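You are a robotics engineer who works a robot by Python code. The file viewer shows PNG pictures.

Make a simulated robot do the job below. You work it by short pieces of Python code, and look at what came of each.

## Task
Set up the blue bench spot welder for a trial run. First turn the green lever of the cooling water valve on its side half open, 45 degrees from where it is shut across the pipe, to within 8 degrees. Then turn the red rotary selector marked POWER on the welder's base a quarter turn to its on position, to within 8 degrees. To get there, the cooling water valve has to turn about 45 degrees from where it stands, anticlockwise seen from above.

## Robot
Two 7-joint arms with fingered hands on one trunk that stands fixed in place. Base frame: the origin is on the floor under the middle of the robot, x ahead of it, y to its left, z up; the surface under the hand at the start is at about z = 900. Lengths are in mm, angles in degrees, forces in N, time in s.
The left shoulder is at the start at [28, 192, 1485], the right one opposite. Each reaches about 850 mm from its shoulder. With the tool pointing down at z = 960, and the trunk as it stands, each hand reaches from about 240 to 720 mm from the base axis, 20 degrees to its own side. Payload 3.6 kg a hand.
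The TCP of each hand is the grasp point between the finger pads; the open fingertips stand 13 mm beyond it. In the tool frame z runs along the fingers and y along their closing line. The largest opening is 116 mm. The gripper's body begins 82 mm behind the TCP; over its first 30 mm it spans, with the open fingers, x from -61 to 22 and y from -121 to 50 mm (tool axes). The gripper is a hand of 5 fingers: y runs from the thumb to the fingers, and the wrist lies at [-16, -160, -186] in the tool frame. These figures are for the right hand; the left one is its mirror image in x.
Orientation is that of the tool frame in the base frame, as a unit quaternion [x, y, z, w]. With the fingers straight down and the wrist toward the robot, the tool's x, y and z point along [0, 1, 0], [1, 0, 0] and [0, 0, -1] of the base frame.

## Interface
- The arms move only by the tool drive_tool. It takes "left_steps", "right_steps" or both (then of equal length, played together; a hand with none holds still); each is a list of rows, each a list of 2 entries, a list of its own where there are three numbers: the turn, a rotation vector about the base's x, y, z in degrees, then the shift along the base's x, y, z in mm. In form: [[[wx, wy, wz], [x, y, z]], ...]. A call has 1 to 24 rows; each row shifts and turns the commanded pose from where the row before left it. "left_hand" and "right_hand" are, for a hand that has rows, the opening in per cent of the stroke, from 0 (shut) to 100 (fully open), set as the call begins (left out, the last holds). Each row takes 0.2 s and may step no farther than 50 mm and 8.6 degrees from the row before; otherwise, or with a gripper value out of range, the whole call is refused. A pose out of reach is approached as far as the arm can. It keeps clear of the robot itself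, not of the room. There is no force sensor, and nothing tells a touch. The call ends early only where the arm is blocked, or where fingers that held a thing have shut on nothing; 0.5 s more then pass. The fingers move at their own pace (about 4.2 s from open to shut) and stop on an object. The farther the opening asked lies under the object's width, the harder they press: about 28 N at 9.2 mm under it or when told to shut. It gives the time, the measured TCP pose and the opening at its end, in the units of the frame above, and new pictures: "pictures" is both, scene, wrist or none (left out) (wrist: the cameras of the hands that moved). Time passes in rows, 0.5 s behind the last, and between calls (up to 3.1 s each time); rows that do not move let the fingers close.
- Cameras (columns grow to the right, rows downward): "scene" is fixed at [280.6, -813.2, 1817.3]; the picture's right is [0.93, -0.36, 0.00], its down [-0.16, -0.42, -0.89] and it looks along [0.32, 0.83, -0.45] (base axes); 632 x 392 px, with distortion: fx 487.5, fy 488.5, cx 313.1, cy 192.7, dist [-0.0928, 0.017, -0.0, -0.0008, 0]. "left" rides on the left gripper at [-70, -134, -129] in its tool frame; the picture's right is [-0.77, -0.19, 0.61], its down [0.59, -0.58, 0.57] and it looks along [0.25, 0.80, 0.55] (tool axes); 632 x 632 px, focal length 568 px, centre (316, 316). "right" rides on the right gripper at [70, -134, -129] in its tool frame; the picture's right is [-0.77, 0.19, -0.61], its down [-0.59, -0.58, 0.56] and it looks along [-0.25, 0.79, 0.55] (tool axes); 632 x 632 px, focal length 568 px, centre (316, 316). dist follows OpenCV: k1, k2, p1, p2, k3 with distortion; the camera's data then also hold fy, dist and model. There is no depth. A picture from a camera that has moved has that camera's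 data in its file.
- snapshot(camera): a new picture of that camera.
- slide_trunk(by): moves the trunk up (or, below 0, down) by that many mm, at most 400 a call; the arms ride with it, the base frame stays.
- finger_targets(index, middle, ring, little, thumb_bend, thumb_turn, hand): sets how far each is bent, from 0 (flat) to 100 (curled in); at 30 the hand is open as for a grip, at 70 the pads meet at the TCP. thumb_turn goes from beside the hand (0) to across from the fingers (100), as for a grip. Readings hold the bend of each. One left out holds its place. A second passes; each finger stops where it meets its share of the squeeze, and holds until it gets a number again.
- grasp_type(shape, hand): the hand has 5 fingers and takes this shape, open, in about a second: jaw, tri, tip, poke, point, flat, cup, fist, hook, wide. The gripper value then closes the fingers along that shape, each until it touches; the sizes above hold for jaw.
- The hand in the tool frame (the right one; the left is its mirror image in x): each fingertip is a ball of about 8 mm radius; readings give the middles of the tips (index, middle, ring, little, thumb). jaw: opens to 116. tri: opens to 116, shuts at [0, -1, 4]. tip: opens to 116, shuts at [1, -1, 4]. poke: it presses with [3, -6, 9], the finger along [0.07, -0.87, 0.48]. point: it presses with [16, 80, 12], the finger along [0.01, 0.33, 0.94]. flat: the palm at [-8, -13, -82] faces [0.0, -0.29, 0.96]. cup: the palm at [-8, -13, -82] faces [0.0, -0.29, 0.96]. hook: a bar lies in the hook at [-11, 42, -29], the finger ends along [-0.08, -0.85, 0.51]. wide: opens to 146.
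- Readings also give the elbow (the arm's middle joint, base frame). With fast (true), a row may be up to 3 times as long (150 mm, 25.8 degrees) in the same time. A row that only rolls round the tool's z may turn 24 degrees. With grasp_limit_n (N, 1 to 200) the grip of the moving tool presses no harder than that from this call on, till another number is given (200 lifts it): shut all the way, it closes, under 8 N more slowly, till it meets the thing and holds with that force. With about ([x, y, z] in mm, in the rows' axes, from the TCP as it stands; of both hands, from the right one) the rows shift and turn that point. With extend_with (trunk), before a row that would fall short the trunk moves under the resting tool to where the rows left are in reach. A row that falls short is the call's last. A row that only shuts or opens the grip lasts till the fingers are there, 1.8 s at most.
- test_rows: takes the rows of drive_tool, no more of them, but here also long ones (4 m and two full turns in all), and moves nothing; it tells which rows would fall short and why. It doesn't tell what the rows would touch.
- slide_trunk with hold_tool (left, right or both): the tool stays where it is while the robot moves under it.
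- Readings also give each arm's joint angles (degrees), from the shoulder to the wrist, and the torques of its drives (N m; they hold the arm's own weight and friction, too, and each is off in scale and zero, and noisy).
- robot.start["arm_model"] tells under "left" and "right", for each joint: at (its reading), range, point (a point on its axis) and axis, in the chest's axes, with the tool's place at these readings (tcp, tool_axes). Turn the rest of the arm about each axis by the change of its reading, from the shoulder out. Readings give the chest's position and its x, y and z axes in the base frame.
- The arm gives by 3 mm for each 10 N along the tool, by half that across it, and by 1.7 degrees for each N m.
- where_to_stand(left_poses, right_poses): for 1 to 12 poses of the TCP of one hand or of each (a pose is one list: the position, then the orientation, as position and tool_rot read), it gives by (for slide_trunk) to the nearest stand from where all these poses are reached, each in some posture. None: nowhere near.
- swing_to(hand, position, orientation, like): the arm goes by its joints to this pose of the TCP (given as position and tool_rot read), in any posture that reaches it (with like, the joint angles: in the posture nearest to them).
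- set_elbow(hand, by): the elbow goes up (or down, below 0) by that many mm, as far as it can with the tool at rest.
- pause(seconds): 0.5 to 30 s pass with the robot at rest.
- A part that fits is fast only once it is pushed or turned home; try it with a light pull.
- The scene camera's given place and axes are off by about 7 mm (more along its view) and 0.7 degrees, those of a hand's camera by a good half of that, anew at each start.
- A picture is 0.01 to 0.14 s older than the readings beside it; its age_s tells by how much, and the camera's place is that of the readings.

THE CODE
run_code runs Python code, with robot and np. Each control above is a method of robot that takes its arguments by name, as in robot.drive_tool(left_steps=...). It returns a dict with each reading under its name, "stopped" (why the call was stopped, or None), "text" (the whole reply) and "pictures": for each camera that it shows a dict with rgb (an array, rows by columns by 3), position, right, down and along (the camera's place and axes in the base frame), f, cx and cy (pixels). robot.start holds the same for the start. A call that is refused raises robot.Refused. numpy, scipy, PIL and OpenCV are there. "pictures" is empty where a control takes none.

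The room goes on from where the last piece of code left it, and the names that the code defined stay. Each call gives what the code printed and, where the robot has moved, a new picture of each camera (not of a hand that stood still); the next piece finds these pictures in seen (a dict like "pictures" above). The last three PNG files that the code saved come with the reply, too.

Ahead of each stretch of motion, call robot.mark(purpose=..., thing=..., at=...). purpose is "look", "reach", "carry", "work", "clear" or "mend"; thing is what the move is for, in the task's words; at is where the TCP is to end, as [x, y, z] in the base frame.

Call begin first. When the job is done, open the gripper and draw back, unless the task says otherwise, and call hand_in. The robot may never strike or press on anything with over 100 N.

Request:
begin()

```text
The code runs in /workdir/runs/start0.
clock: 0.0
left_position: [488.0, 371.6, 1377.4]
left_tool_rot: [0.706, 0.708, 0.0, 0.0]
left_gripper_width: 115.7
left_shape: jaw
left_bend: [30.0, 30.0, 30.0, 30.0, 30.0, 98.0]
left_fingertips: [[-9.1, 66.0, 4.6], [9.8, 66.5, 5.6], [28.1, 66.0, -0.3], [44.2, 65.6, -20.2], [0.5, -67.7, 4.1]]
left_joint angles: [20.9, 60.6, 17.5, 116.5, 57.4, -91.0, 19.7]
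left_joint torques: [11.08, 9.99, 5.7, 2.58, -0.48, 1.34, 0.22]
left_elbow: [133.1, 461.0, 1363.0]
right_position: [486.7, -41.3, 1407.8]
right_tool_rot: [0.707, 0.707, 0.0, 0.0]
right_gripper_width: 116.0
right_shape: jaw
right_bend: [30.0, 30.0, 30.0, 30.0, 30.0, 98.0]
right_fingertips: [[8.9, 65.5, 5.0], [-9.6, 66.4, 4.6], [-27.5, 65.8, -0.2], [-43.6, 66.4, -20.1], [-0.9, -67.0, 4.1]]
right_joint angles: [83.7, 51.3, -55.7, 125.0, 54.5, -99.1, 83.6]
right_joint torques: [15.82, 3.44, 6.07, -0.89, -1.72, -0.09, -0.2]
right_elbow: [313.4, -341.3, 1531.2]
trunk travel left (down, up): [-677.0, 86.0]
chest position: [1.7, 0.3, 1483.9]
chest axes: [[1.0, -0.0002, -0.0022], [0.0002, 1.0, -0.0002], [0.0022, 0.0002, 1.0]]
at 0 s; pictures: scene, right, left
```

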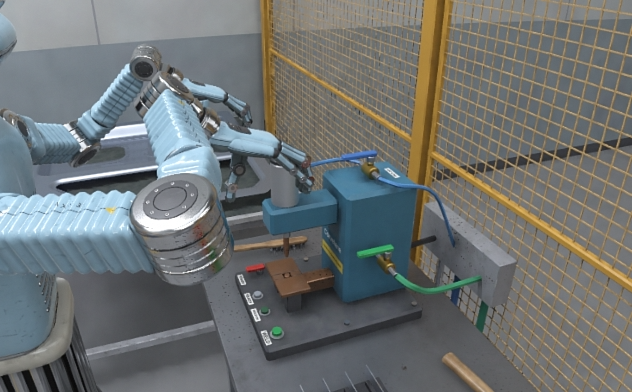

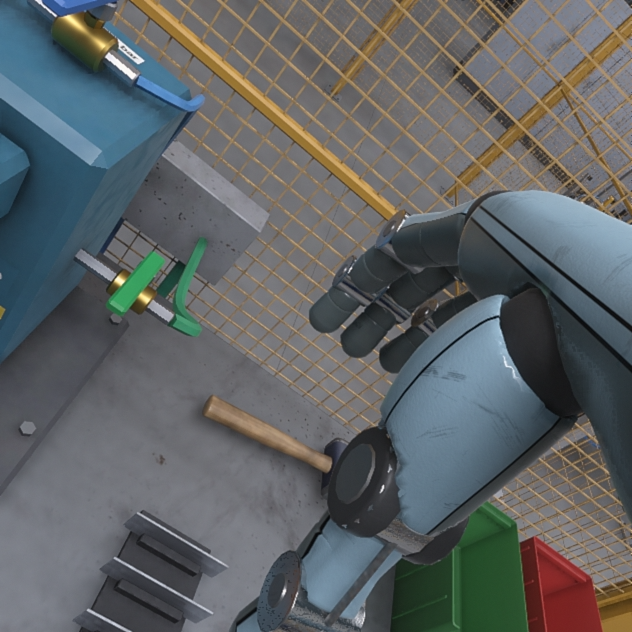

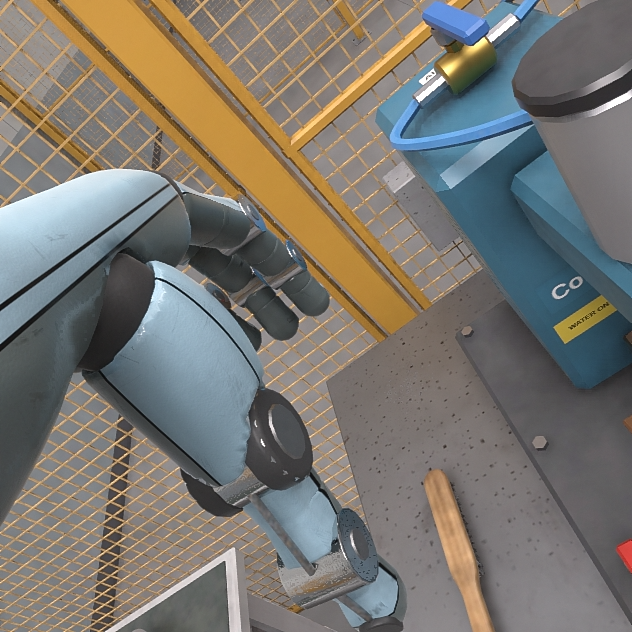

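```python
from PIL import Image
import cv2
S=robot.start
print(S.keys())
for k,p in S['pictures'].items():
    print(k,{a:b for a,b in p.items() if a!='rgb'})
print(S['arm_model'])
def crop(p,x0,y0,x1,y1,s,name):
    im=Image.fromarray(p['rgb'] if isinstance(p,dict) else p).crop((x0,y0,x1,y1)).resize(((x1-x0)*s,(y1-y0)*s),Image.BICUBIC); im.save(name)
P0=S['pictures']
crop(P0['scene'],220,220,340,370,7,'a.png')
crop(P0['scene'],330,220,450,320,8,'b.png')
crop(P0['right'],60,220,220,350,6,'c.png')
```

```text
dict_keys(['stopped', 'text', 'clock', 'left_position', 'left_tool_rot', 'left_gripper_width', 'left_shape', 'left_bend', 'left_fingertips', 'left_joint angles', 'left_joint torques', 'left_elbow', 'right_position', 'right_tool_rot', 'right_gripper_width', 'right_shape', 'right_bend', 'right_fingertips', 'right_joint angles', 'right_joint torques', 'right_elbow', 'trunk travel left (down, up)', 'chest position', 'chest axes', 'pictures', 'arm_model'])
scene {'position': array([ 280.6, -813.2, 1817.3]), 'right': array([ 0.9327, -0.3606,  0.    ]), 'down': array([-0.1622, -0.4197, -0.8931]), 'along': array([ 0.322 ,  0.833 , -0.4499]), 'f': 487.5, 'cx': 313.1, 'cy': 192.7, 'fy': 488.5, 'dist': array([-0.0928,  0.017 , -0.    , -0.0008,  0.    ]), 'model': 'radial', 'age_s': 0.077}
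right {'position': array([ 353.4,   29.2, 1535.2]), 'right': array([ 0.1871, -0.7695,  0.6107]), 'down': array([-0.5763, -0.5894, -0.5661]), 'along': array([ 0.7955, -0.246 , -0.5538]), 'f': 567.6, 'cx': 316.0, 'cy': 316.0, 'age_s': 0.033}
left {'position': array([ 354. ,  302. , 1506.9]), 'right': array([-0.1854, -0.7693, -0.6114]), 'down': array([-0.5754,  0.5894, -0.5671]), 'along': array([ 0.7966,  0.2467, -0.5519]), 'f': 567.6, 'cx': 316.0, 'cy': 316.0, 'age_s': 0.048}
{'left': {'at': [20.94, 60.6, 17.53, 116.5, 57.39, -91.05, 19.68], 'range': [[-66.0, 170.0], [-23.0, 147.0], [-147.0, 147.0], [2.0, 144.0], [-164.0, 164.0], [-115.0, 115.0], [-172.0, 172.0]], 'point': [[19.6, 124.3, 0.2], [26.8, 191.9, 1.4], [51.1, 272.1, -40.2], [131.7, 460.8, -120.6], [205.7, 452.8, -59.0], [326.1, 386.8, 80.7], [367.1, 386.9, 44.0]], 'axis': [[0.0001, -0.9553, -0.2957], [0.9338, -0.1057, 0.3417], [-0.2598, -0.8571, 0.4448], [0.5157, -0.5126, -0.6865], [-0.6147, 0.3368, -0.7132], [-0.2248, -0.9416, -0.2509], [-0.7446, -0.0001, 0.6675]], 'slides': [False, False, False, False, False, False, False], 'tcp': [486.6, 370.7, -105.3], 'tool_axes': [[0.0, 1.0, 0.0002], [1.0, 0.0, 0.0022], [0.0022, 0.0002, -1.0]]}, 'right': {'at': [83.72, 51.26, -55.72, 124.99, 54.55, -99.11, 83.62], 'range': [[-66.0, 170.0], [-23.0, 147.0], [-147.0, 147.0], [2.0, 144.0], [-164.0, 164.0], [-115.0, 115.0], [-172.0, 172.0]], 'point': [[19.6, -124.9, 0.1], [39.6, -187.6, 17.2], [116.7, -240.2, 24.6], [311.7, -339.5, 50.2], [336.0, -249.1, 74.1], [327.2, -56.9, 110.9], [368.1, -56.9, 74.1]], 'axis': [[-0.0001, -0.9554, 0.2953], [-0.1091, -0.2935, -0.9497], [0.8233, -0.562, 0.0791], [-0.2235, -0.1929, 0.9554], [-0.0448, 0.9812, 0.1877], [0.6635, -0.1112, 0.7398], [0.7445, 0.0002, -0.6676]], 'slides': [False, False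, False, False, False, False, False], 'tcp': [487.7, -40.7, -75.1], 'tool_axes': [[-0.0001, 1.0, 0.0002], [1.0, 0.0001, 0.002], [0.002, 0.0002, -1.0]]}}
at 0 s; pictures: a.png, b.png, c.png
```

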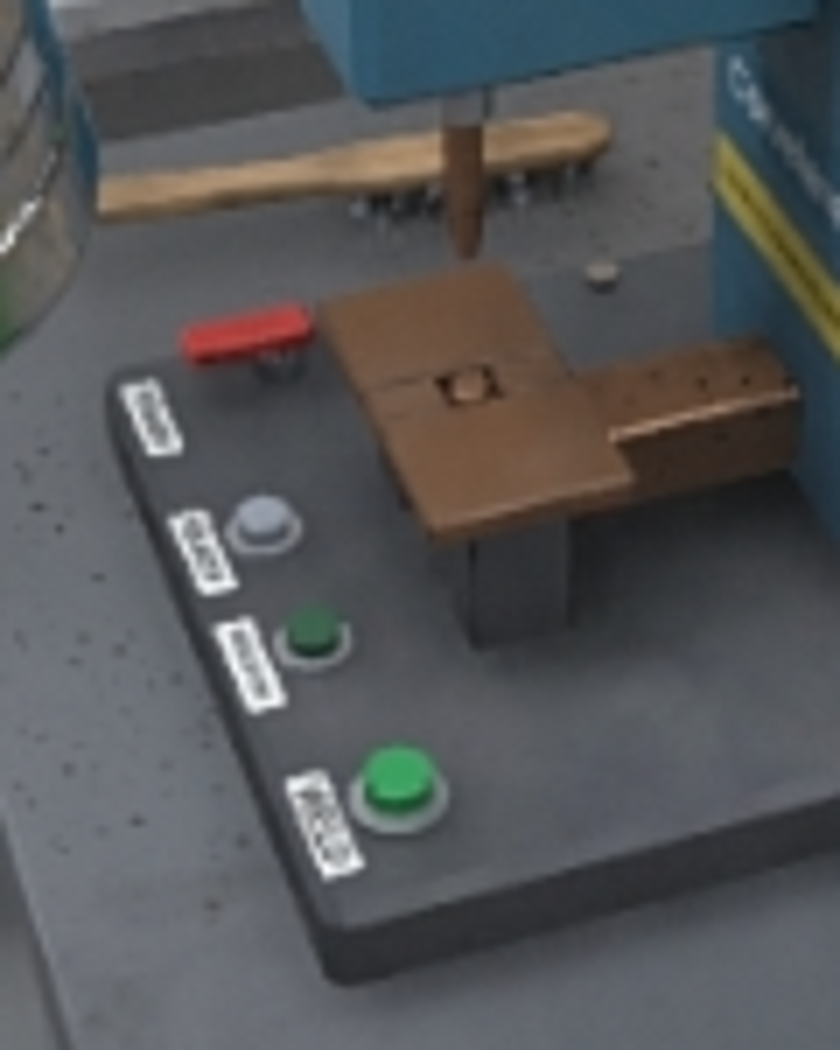

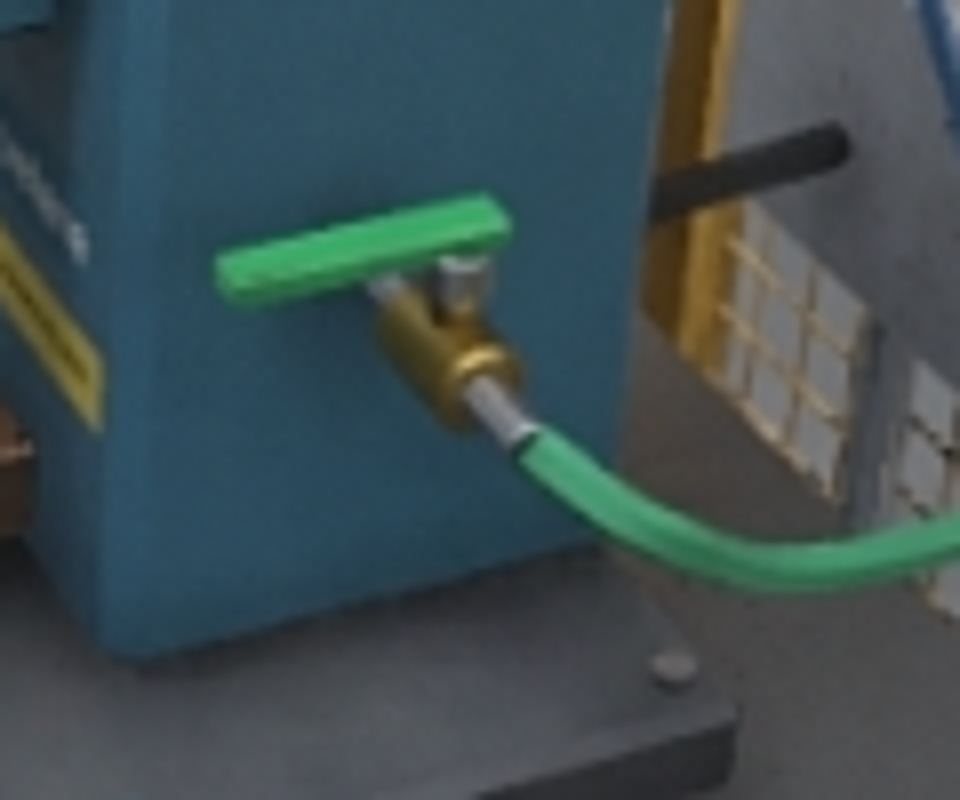

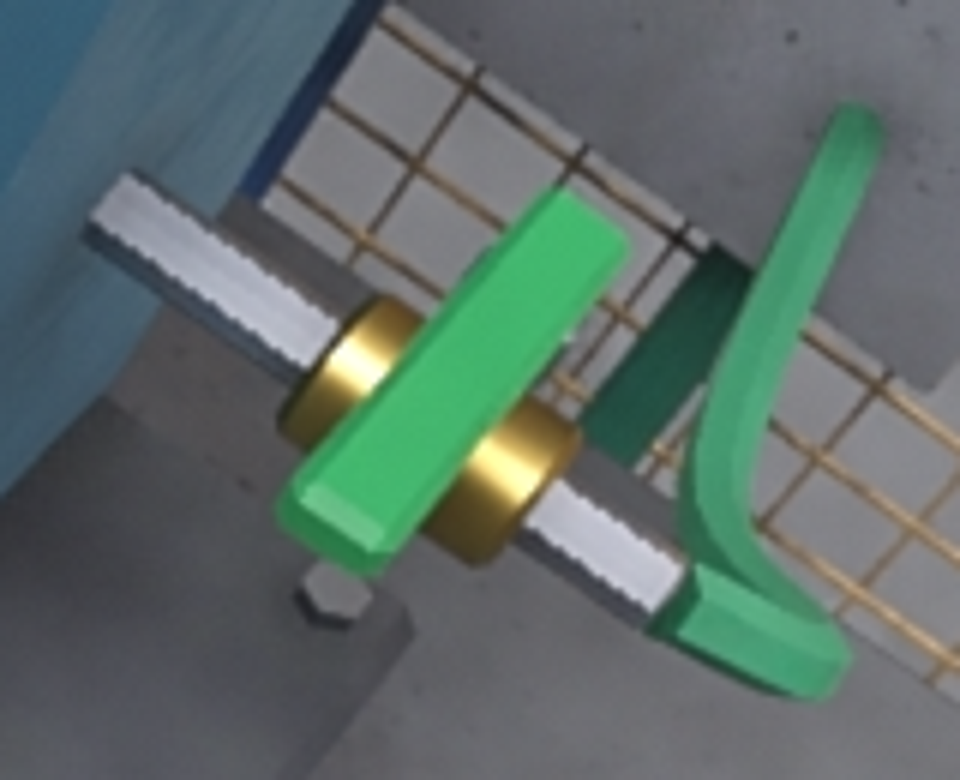

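```python
from scipy.spatial.transform import Rotation as R
np.set_printoptions(precision=2,suppress=True,linewidth=160)
def ray(p,u,v):
    if 'dist' in p and p.get('dist') is not None:
        K=np.array([[p['f'],0,p['cx']],[0,p.get('fy',p['f']),p['cy']],[0,0,1]])
        x,y=cv2.undistortPoints(np.array([[[u,v]]],float),K,np.array(p['dist']))[0,0]
    else:
        x=(u-p['cx'])/p['f']; y=(v-p['cy'])/p['f']
    d=np.array(p['right'])*x+np.array(p['down'])*y+np.array(p['along'])
    return np.array(p['position'],float),d/np.linalg.norm(d)
def proj(p,X):
    X=np.atleast_2d(np.array(X,float))-p['position']
    x=X@p['right']/(X@p['along']); y=X@p['down']/(X@p['along'])
    if 'dist' in p:
        k1,k2,p1,p2,k3=p['dist']; r2=x*x+y*y; g=1+k1*r2+k2*r2**2+k3*r2**3
        x,y=x*g+2*p1*x*y+p2*(r2+2*x*x), y*g+p1*(r2+2*y*y)+2*p2*x*y
    return np.stack([p['cx']+p['f']*x,p['cy']+p.get('fy',p['f'])*y],-1)
def tri(*obs):
    A=np.zeros((3,3));b=np.zeros(3);rs=[ray(*o) for o in obs]
    for o,d in rs:
        M=np.eye(3)-np.outer(d,d);A+=M;b+=M@o
    X=np.linalg.solve(A,b)
    return X,np.array([np.linalg.norm(np.cross(X-o,d)) for o,d in rs])
def onz(p,u,v,z):
    o,d=ray(p,u,v);return o+d*(z-o[2])/d[2]
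sc,rc,lc=P0['scene'],P0['right'],P0['left']
b=lambda u,v:(sc,330+u/8-.5,220+v/8-.5)
c=lambda u,v:(rc,60+u/6-.5,220+v/6-.5)
a=lambda u,v:(sc,220+u/7-.5,220+v/7-.5)
print('lever tip top',tri(b(224,268),c(342,505)))
print('lever rear top',tri(b(497,207),c(595,213)))
print('pipe end',tri(b(528,443),c(670,595)))
print('bolt',tri(b(675,662),c(335,590)))
print('base corner',tri(b(738,712),c(415,625)))
print('hose in',tri((sc,477,279),c(862,115)))
print('bolt left',tri(a(602,270),(lc,540,441)))
crop(lc,480,400,632,632,5,'a.png')
crop(sc,230,100,530,380,4,'b.png')
```

```text
lever tip top (array([ 722.82,   48.47, 1167.1 ]), array([5.84, 5.84]))
lever rear top (array([ 814.52,   47.91, 1165.37]), array([7.27, 7.27]))
pipe end (array([ 802.05,   -0.99, 1115.17]), array([6.51, 6.51]))
bolt (array([900.36,  48.18, 964.53]), array([6.52, 6.52]))
base corner (array([915.72,  30.12, 952.76]), array([5.98, 5.98]))
hose in (array([1080.65,   18.43, 1017.  ]), array([1.3, 1.3]))
bolt left (array([702.29, 344.54, 973.54]), array([1.37, 1.37]))
at 0 s; pictures: a.png, b.png
```

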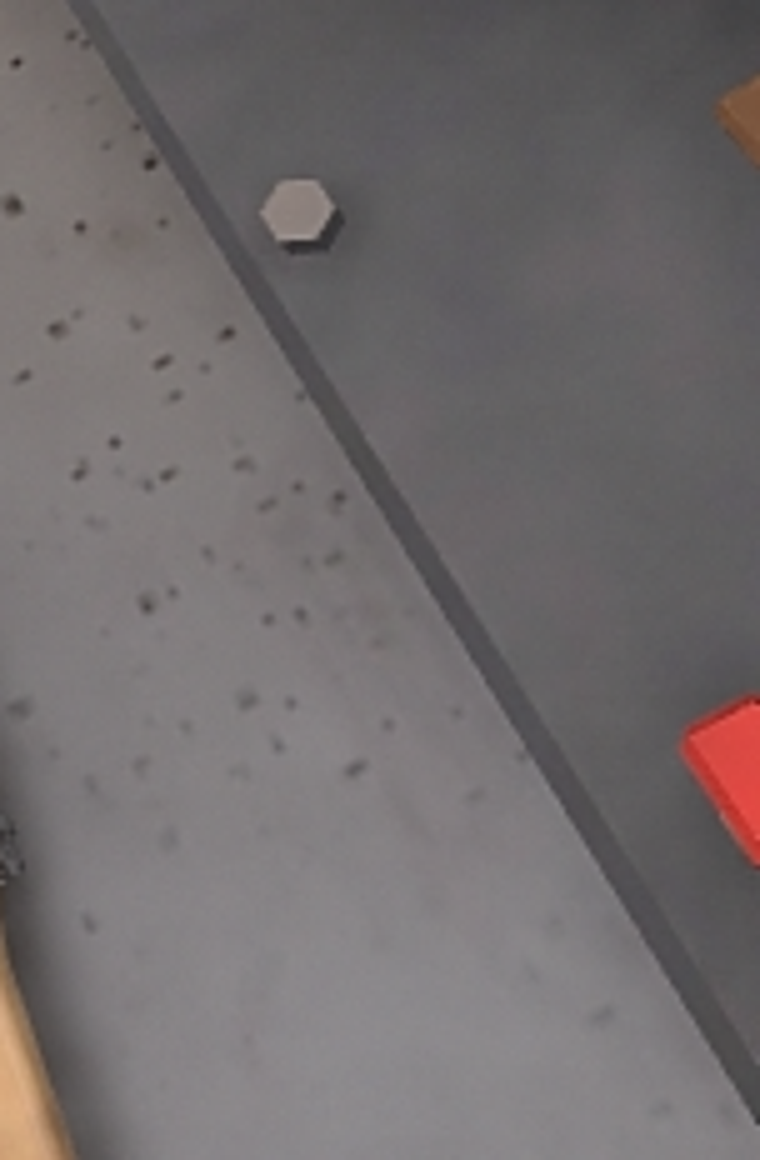

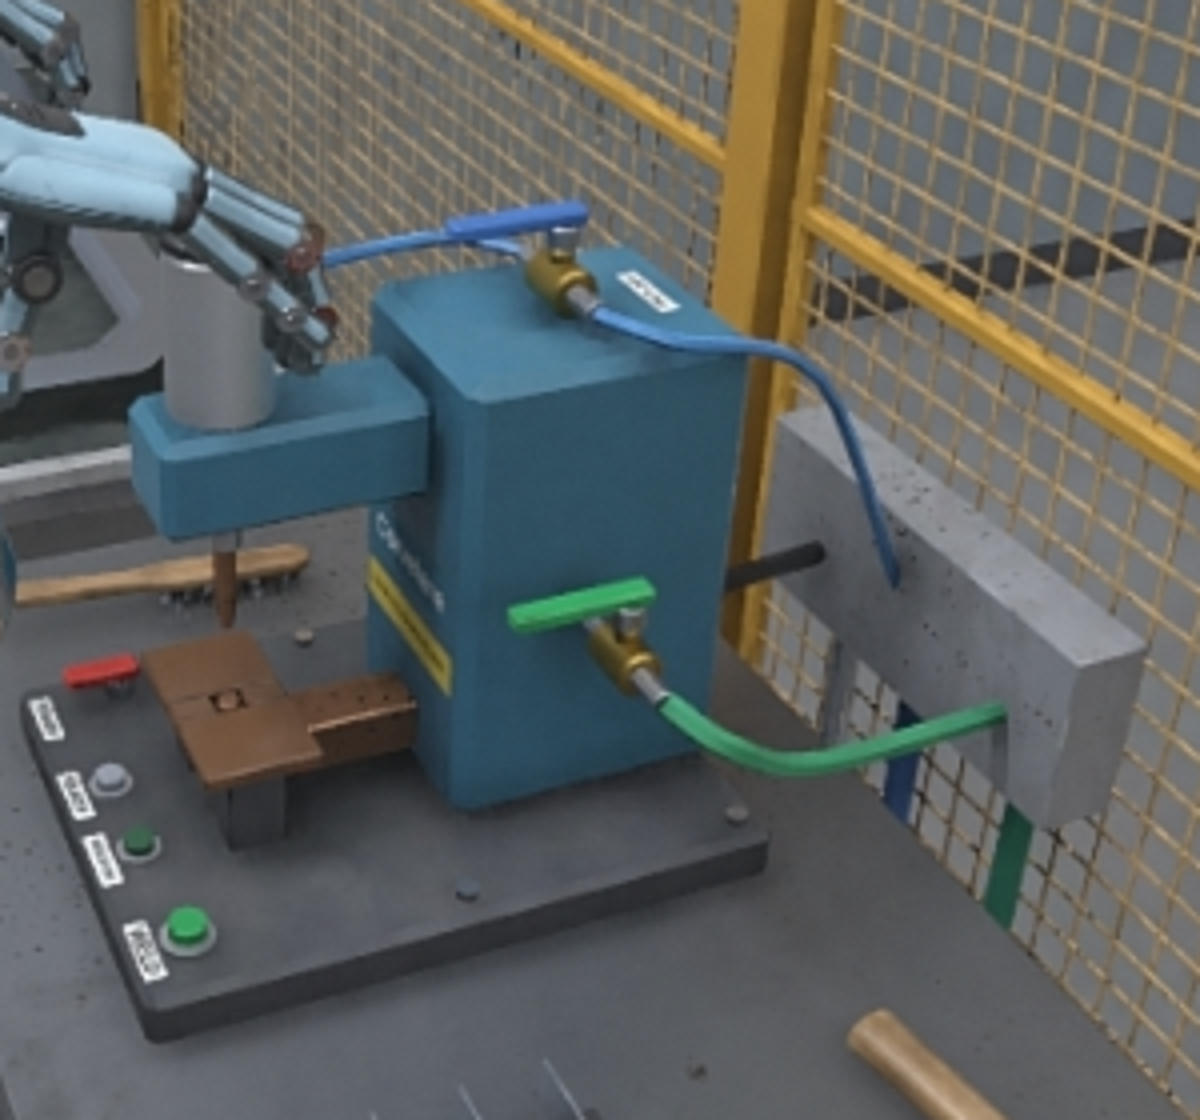

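```python
def avg(cam,n=6):
    ps=[robot.snapshot(camera=cam) for _ in range(n)]
    ps=[p['pictures'][cam] if 'pictures' in p else p for p in ps]
    p=dict(ps[-1]); p['rgb']=np.mean([q['rgb'].astype(float) for q in ps],0).round().astype(np.uint8); return p
sc0=avg('scene',10); rc0=avg('right',4); lc0=avg('left',4)
for p in (sc0,rc0,lc0): print({a:b for a,b in p.items() if a!='rgb'})
from PIL import ImageDraw
def gcrop(p,x0,y0,x1,y1,s,name,step=10,pts=None,lines=None):
    im=Image.fromarray(p['rgb']).crop((x0,y0,x1,y1)).resize(((x1-x0)*s,(y1-y0)*s),Image.LANCZOS)
    d=ImageDraw.Draw(im)
    f=lambda u,v:((u-x0+.5)*s,(v-y0+.5)*s)
    if step:
        for u in range(-(-x0//step)*step,x1,step):
            X=f(u,0)[0]; d.line([X,0,X,8],fill=(255,255,0)); d.text((X+2,8),str(u),fill=(255,255,0))
            for v in range(-(-y0//step)*step,y1,step):
                X,Y=f(u,v); d.point([X,Y],fill=(255,255,0)); d.rectangle([X-.5,Y-.5,X+.5,Y+.5],fill=(255,255,0))
        for v in range(-(-y0//step)*step,y1,step):
            Y=f(0,v)[1]; d.line([0,Y,8,Y],fill=(255,255,0)); d.text((10,Y-4),str(v),fill=(255,255,0))
    if pts is not None:
        for u,v in proj(p,pts):
            X,Y=f(u,v); d.ellipse([X-3,Y-3,X+3,Y+3],outline=(255,0,255))
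    if lines is not None:
        for L in lines:
            q=[f(u,v) for u,v in proj(p,L)]; d.line(q,fill=(255,0,255))
    im.save(name)
gcrop(sc0,300,135,430,205,9,'a.png')
gcrop(rc0,0,0,280,300,4,'b.png',20)
gcrop(lc0,360,0,632,280,4,'c.png',20)
```

```text
{'position': array([ 280.6, -813.2, 1817.3]), 'right': array([ 0.93, -0.36,  0.  ]), 'down': array([-0.16, -0.42, -0.89]), 'along': array([ 0.32,  0.83, -0.45]), 'f': 487.5, 'cx': 313.1, 'cy': 192.7, 'fy': 488.5, 'dist': array([-0.09,  0.02, -0.  , -0.  ,  0.  ]), 'model': 'radial', 'age_s': 0.077}
{'position': array([ 353.4,   29.2, 1535.2]), 'right': array([ 0.19, -0.77,  0.61]), 'down': array([-0.58, -0.59, -0.57]), 'along': array([ 0.8 , -0.25, -0.55]), 'f': 567.6, 'cx': 316.0, 'cy': 316.0, 'age_s': 0.033}
{'position': array([ 354. ,  302. , 1506.9]), 'right': array([-0.19, -0.77, -0.61]), 'down': array([-0.58,  0.59, -0.57]), 'along': array([ 0.8 ,  0.25, -0.55]), 'f': 567.6, 'cx': 316.0, 'cy': 316.0, 'age_s': 0.048}
at 0 s; pictures: a.png, b.png, c.png
```

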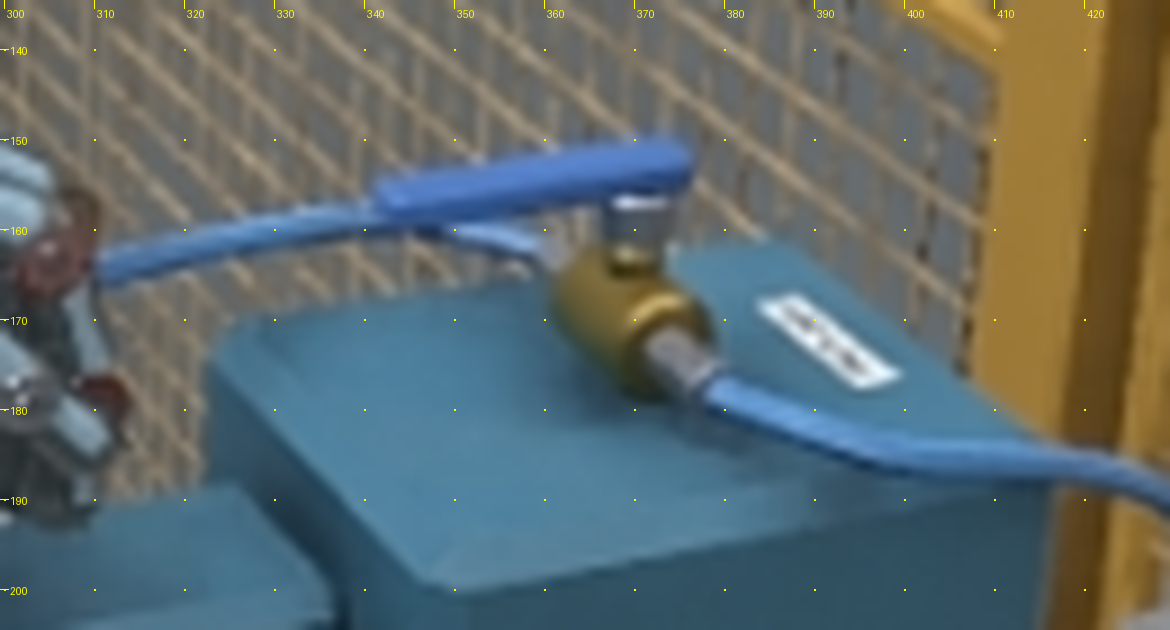

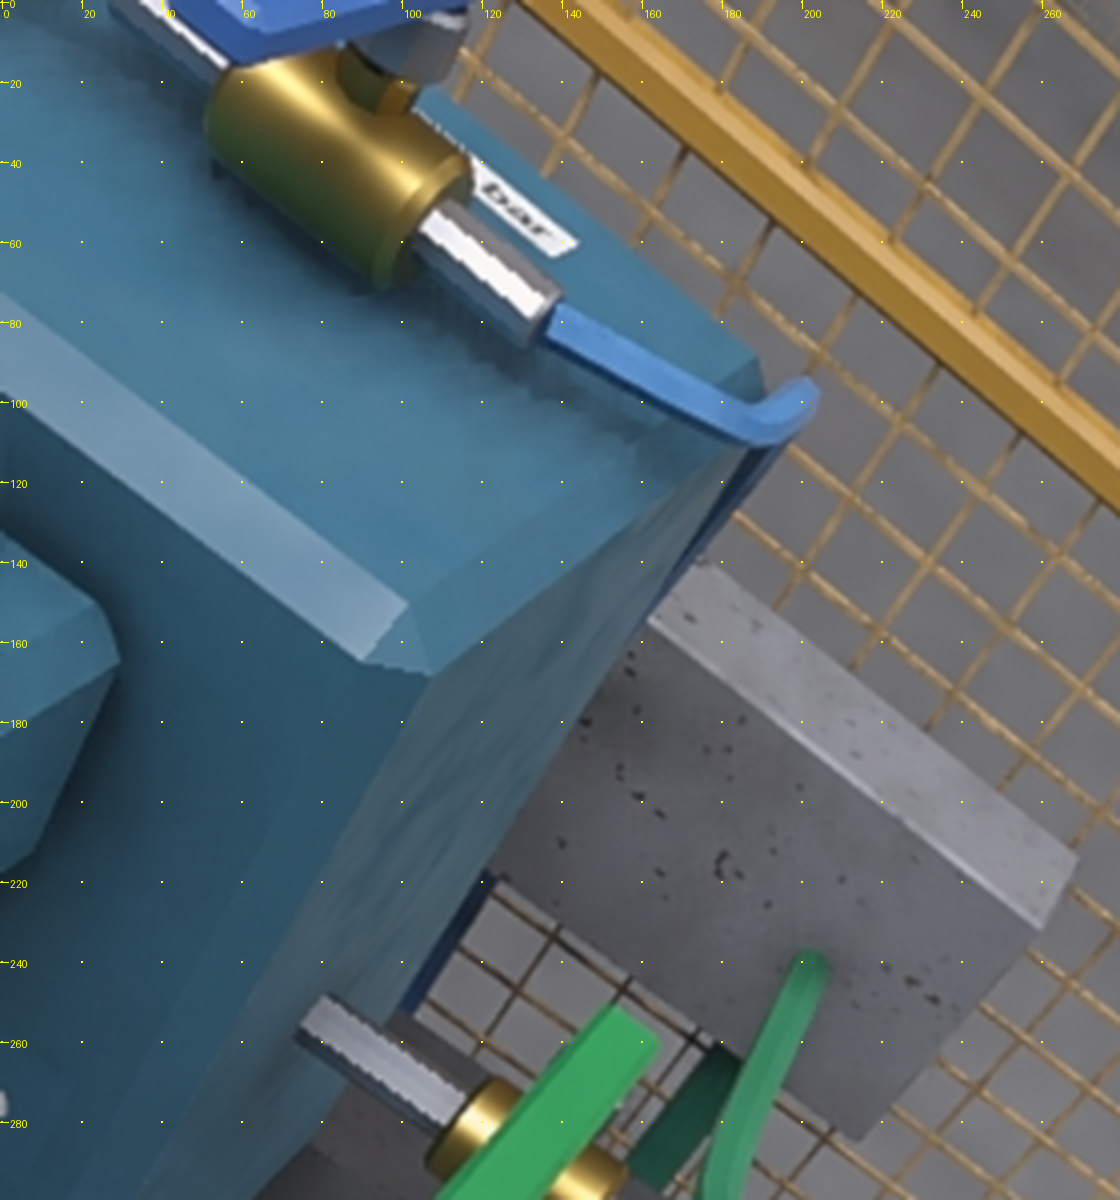

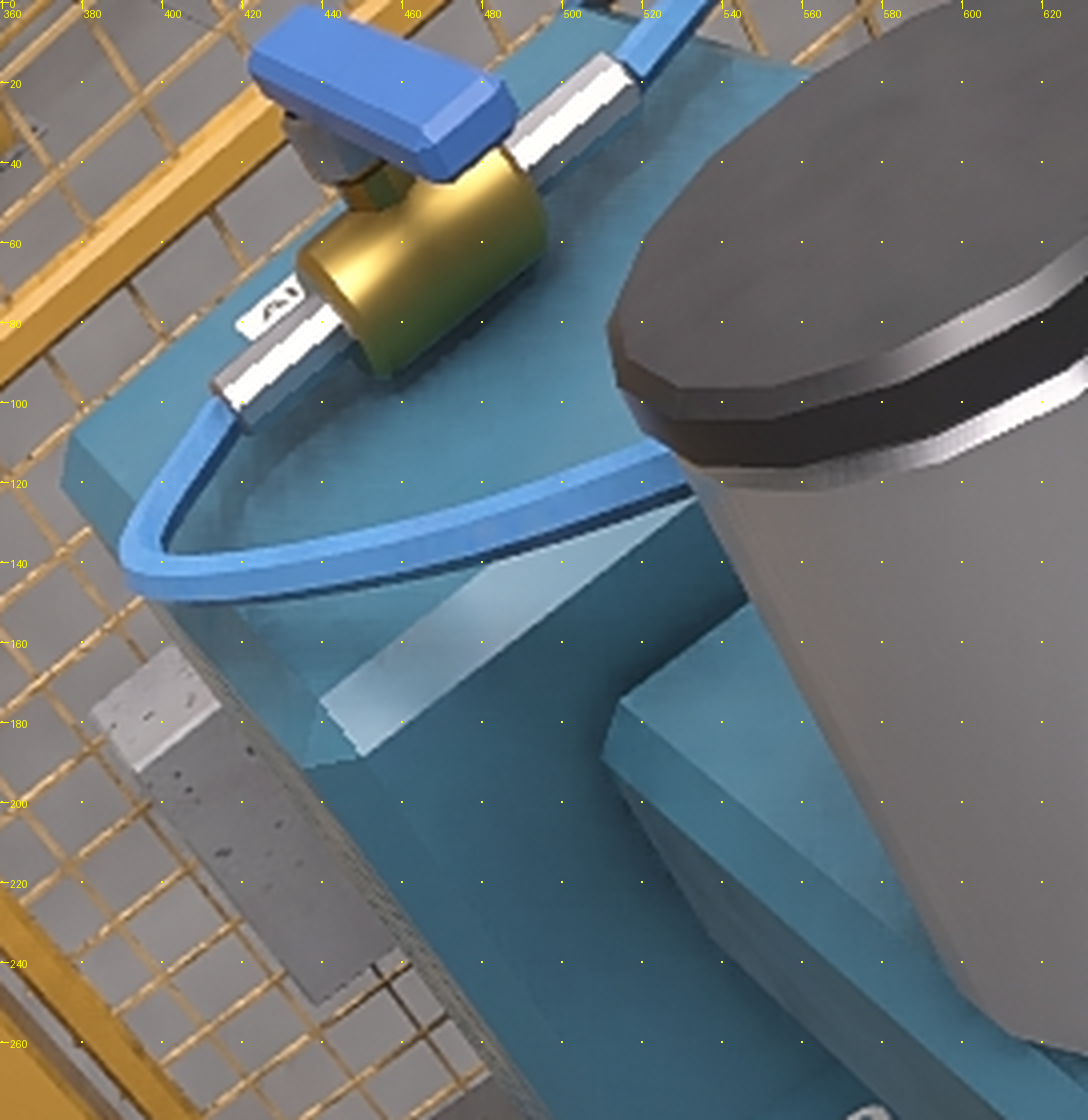

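```python
gcrop(sc0,310,225,525,392,6,'a.png')
gcrop(rc0,0,230,280,530,4,'b.png',20)
gcrop(lc0,400,270,632,600,4,'c.png',20)
```

```text
at 0 s; pictures: a.png, b.png, c.png
```

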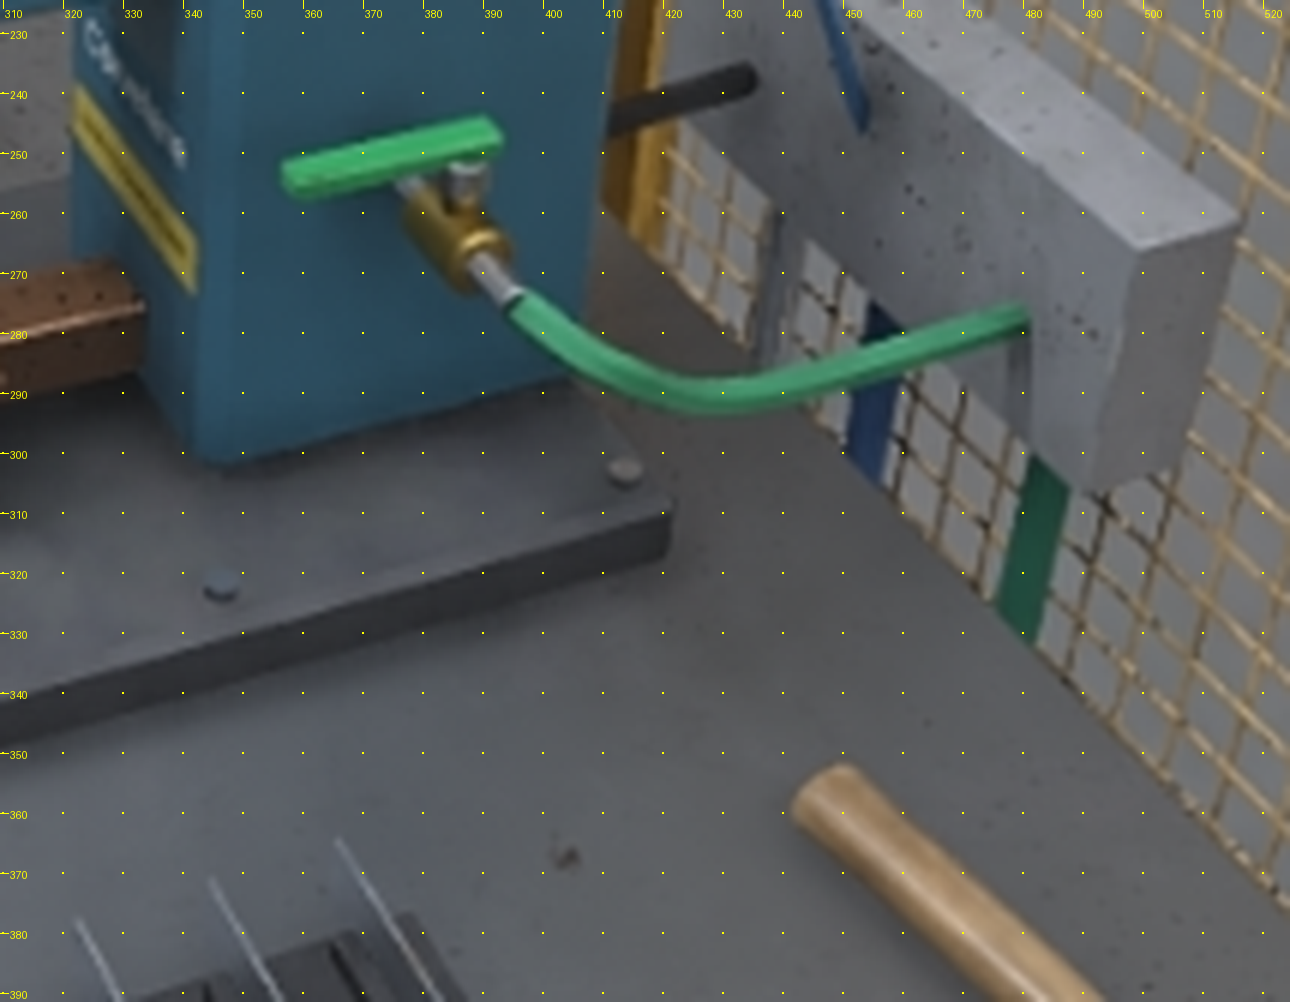

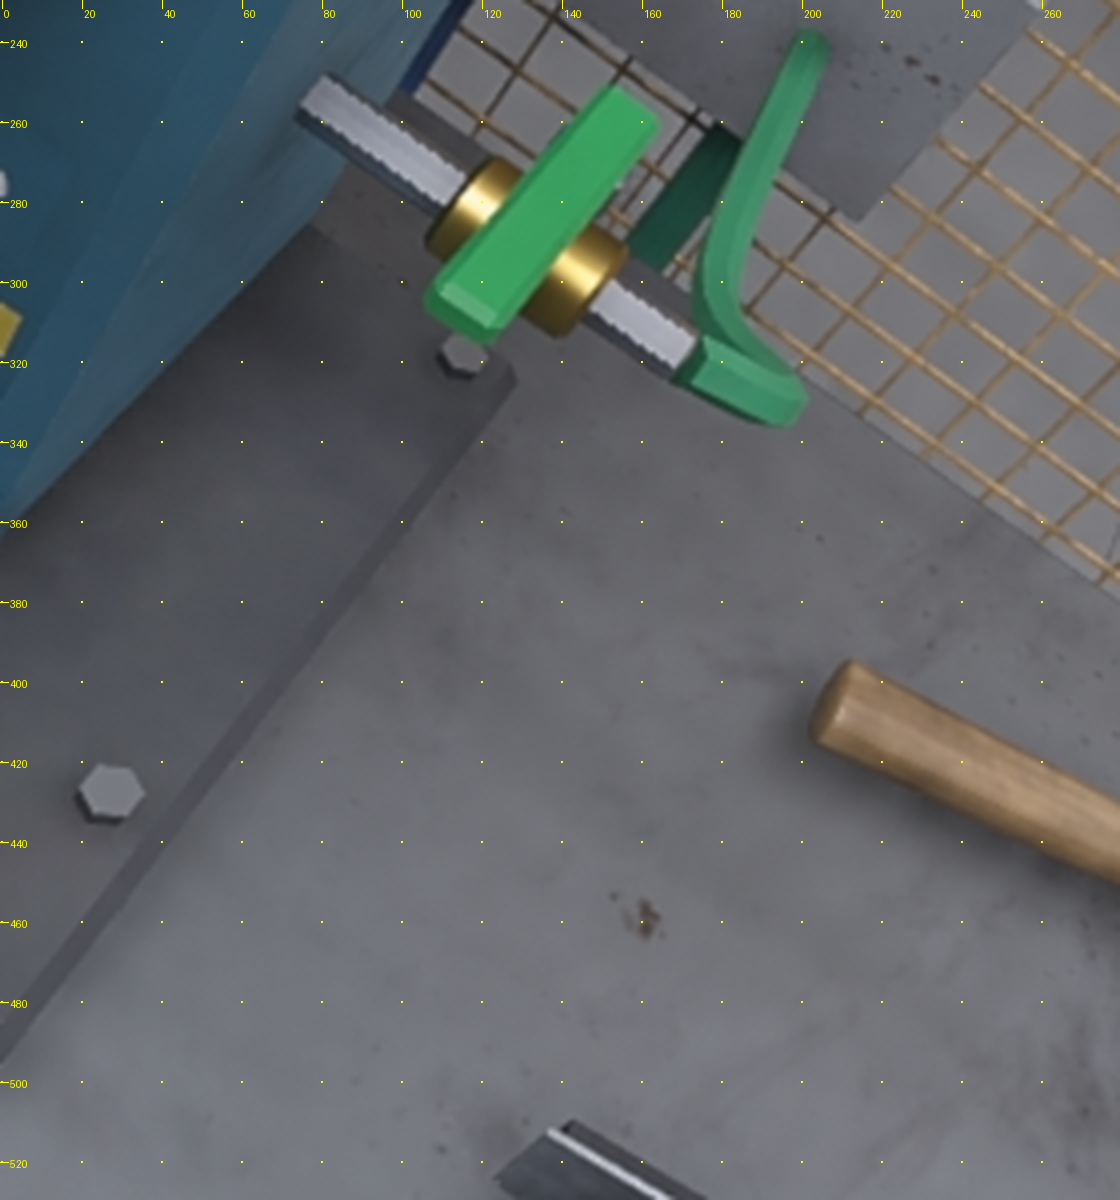

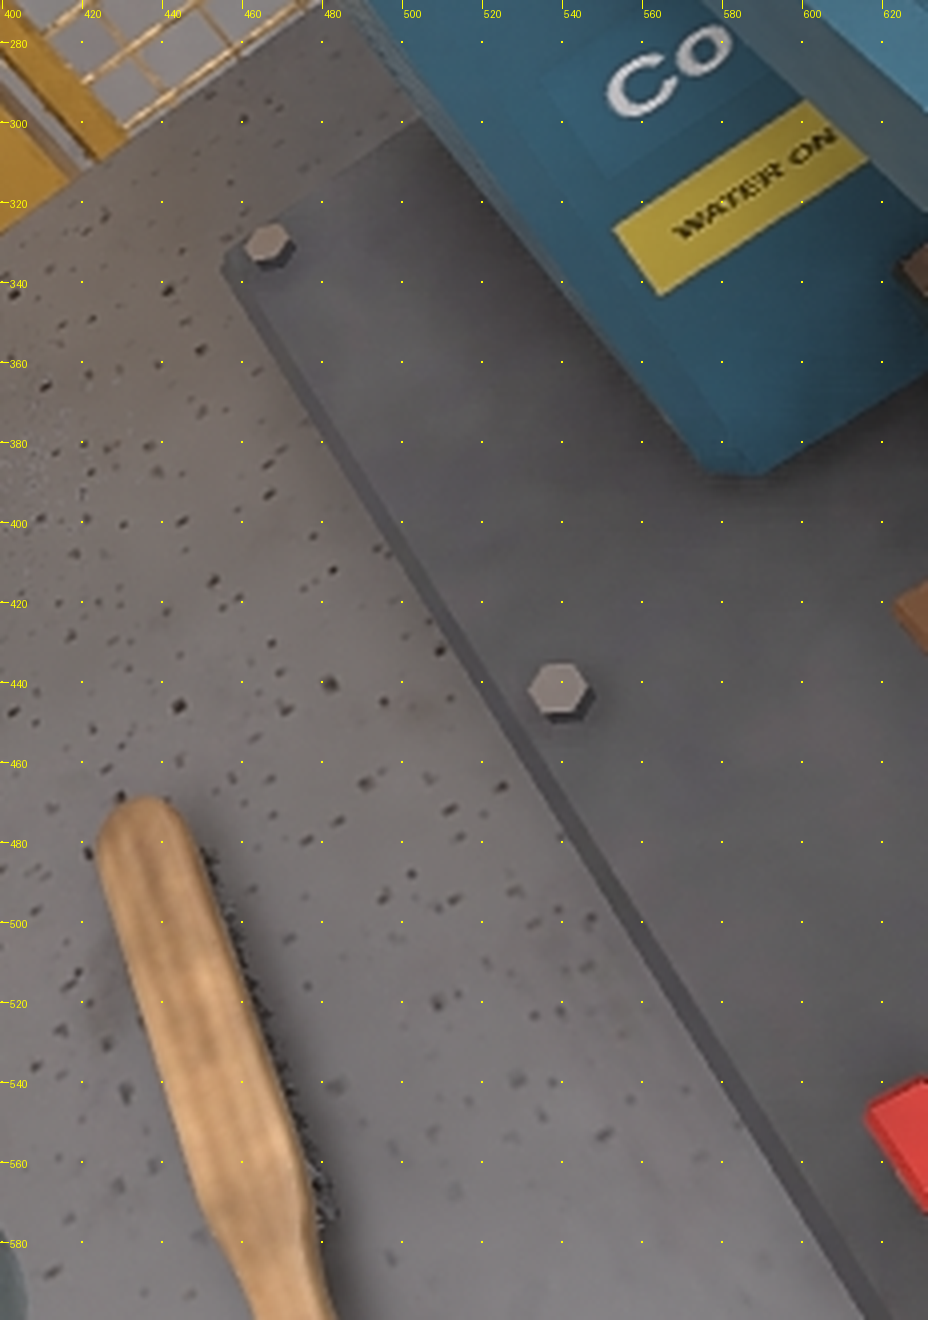

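```python
gcrop(sc0,225,225,355,365,8,'a.png')
def T(st,h): return np.array(st[h+'_position']),R.from_quat(st[h+'_tool_rot'])
tips=[]
for h in('left','right'):
    p,r=T(S,h); tips+=list(p+r.apply(S[h+'_fingertips']))
tips=np.array(tips)
gcrop(sc0,190,80,330,215,8,'b.png',pts=tips)
gcrop(rc0,290,260,430,400,6,'c.png',pts=tips[5:])
```

```text
at 0 s; pictures: a.png, b.png, c.png
```

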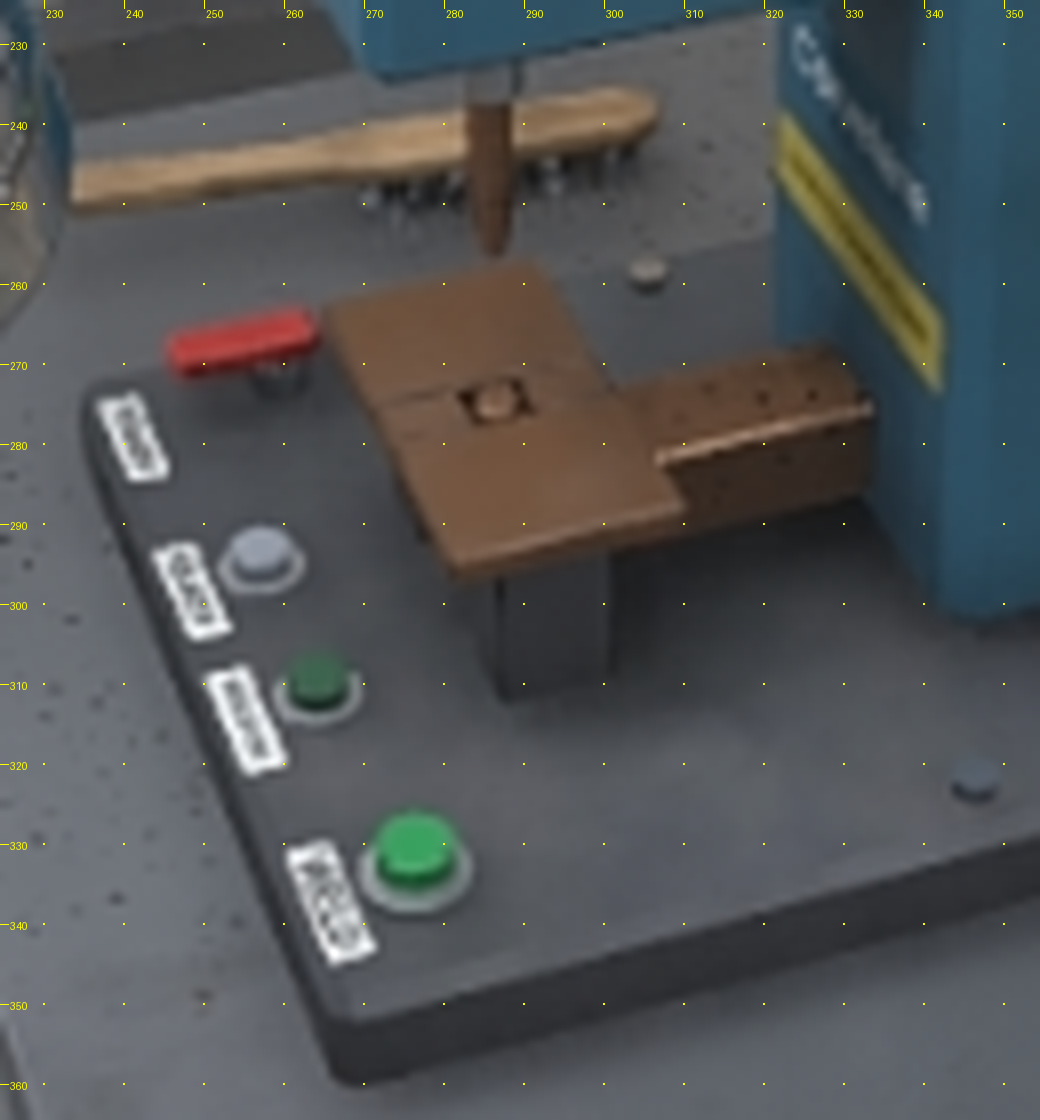

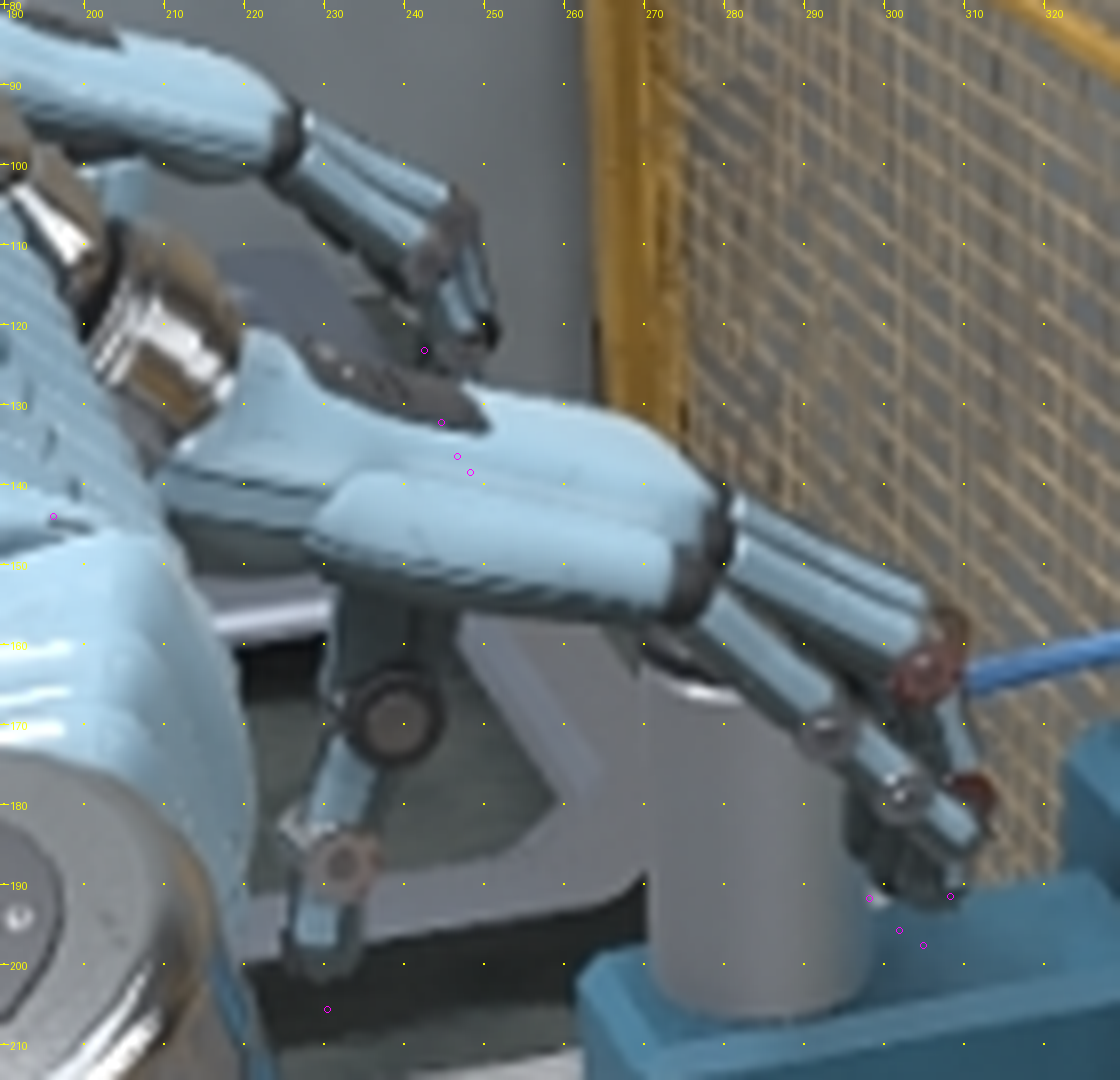

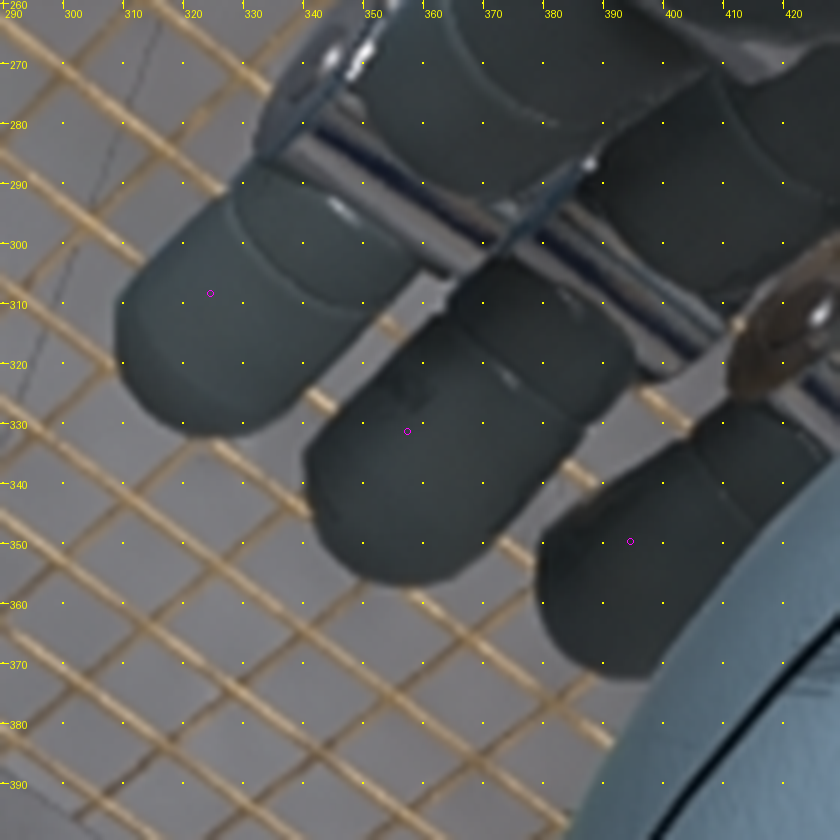

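```python
gcrop(lc0,215,240,345,370,7,'a.png',pts=tips[:5])
gcrop(sc0,345,235,410,285,16,'b.png',5)
gcrop(rc0,65,235,185,335,9,'c.png',10)
```

```text
at 0 s; pictures: a.png, b.png, c.png
```

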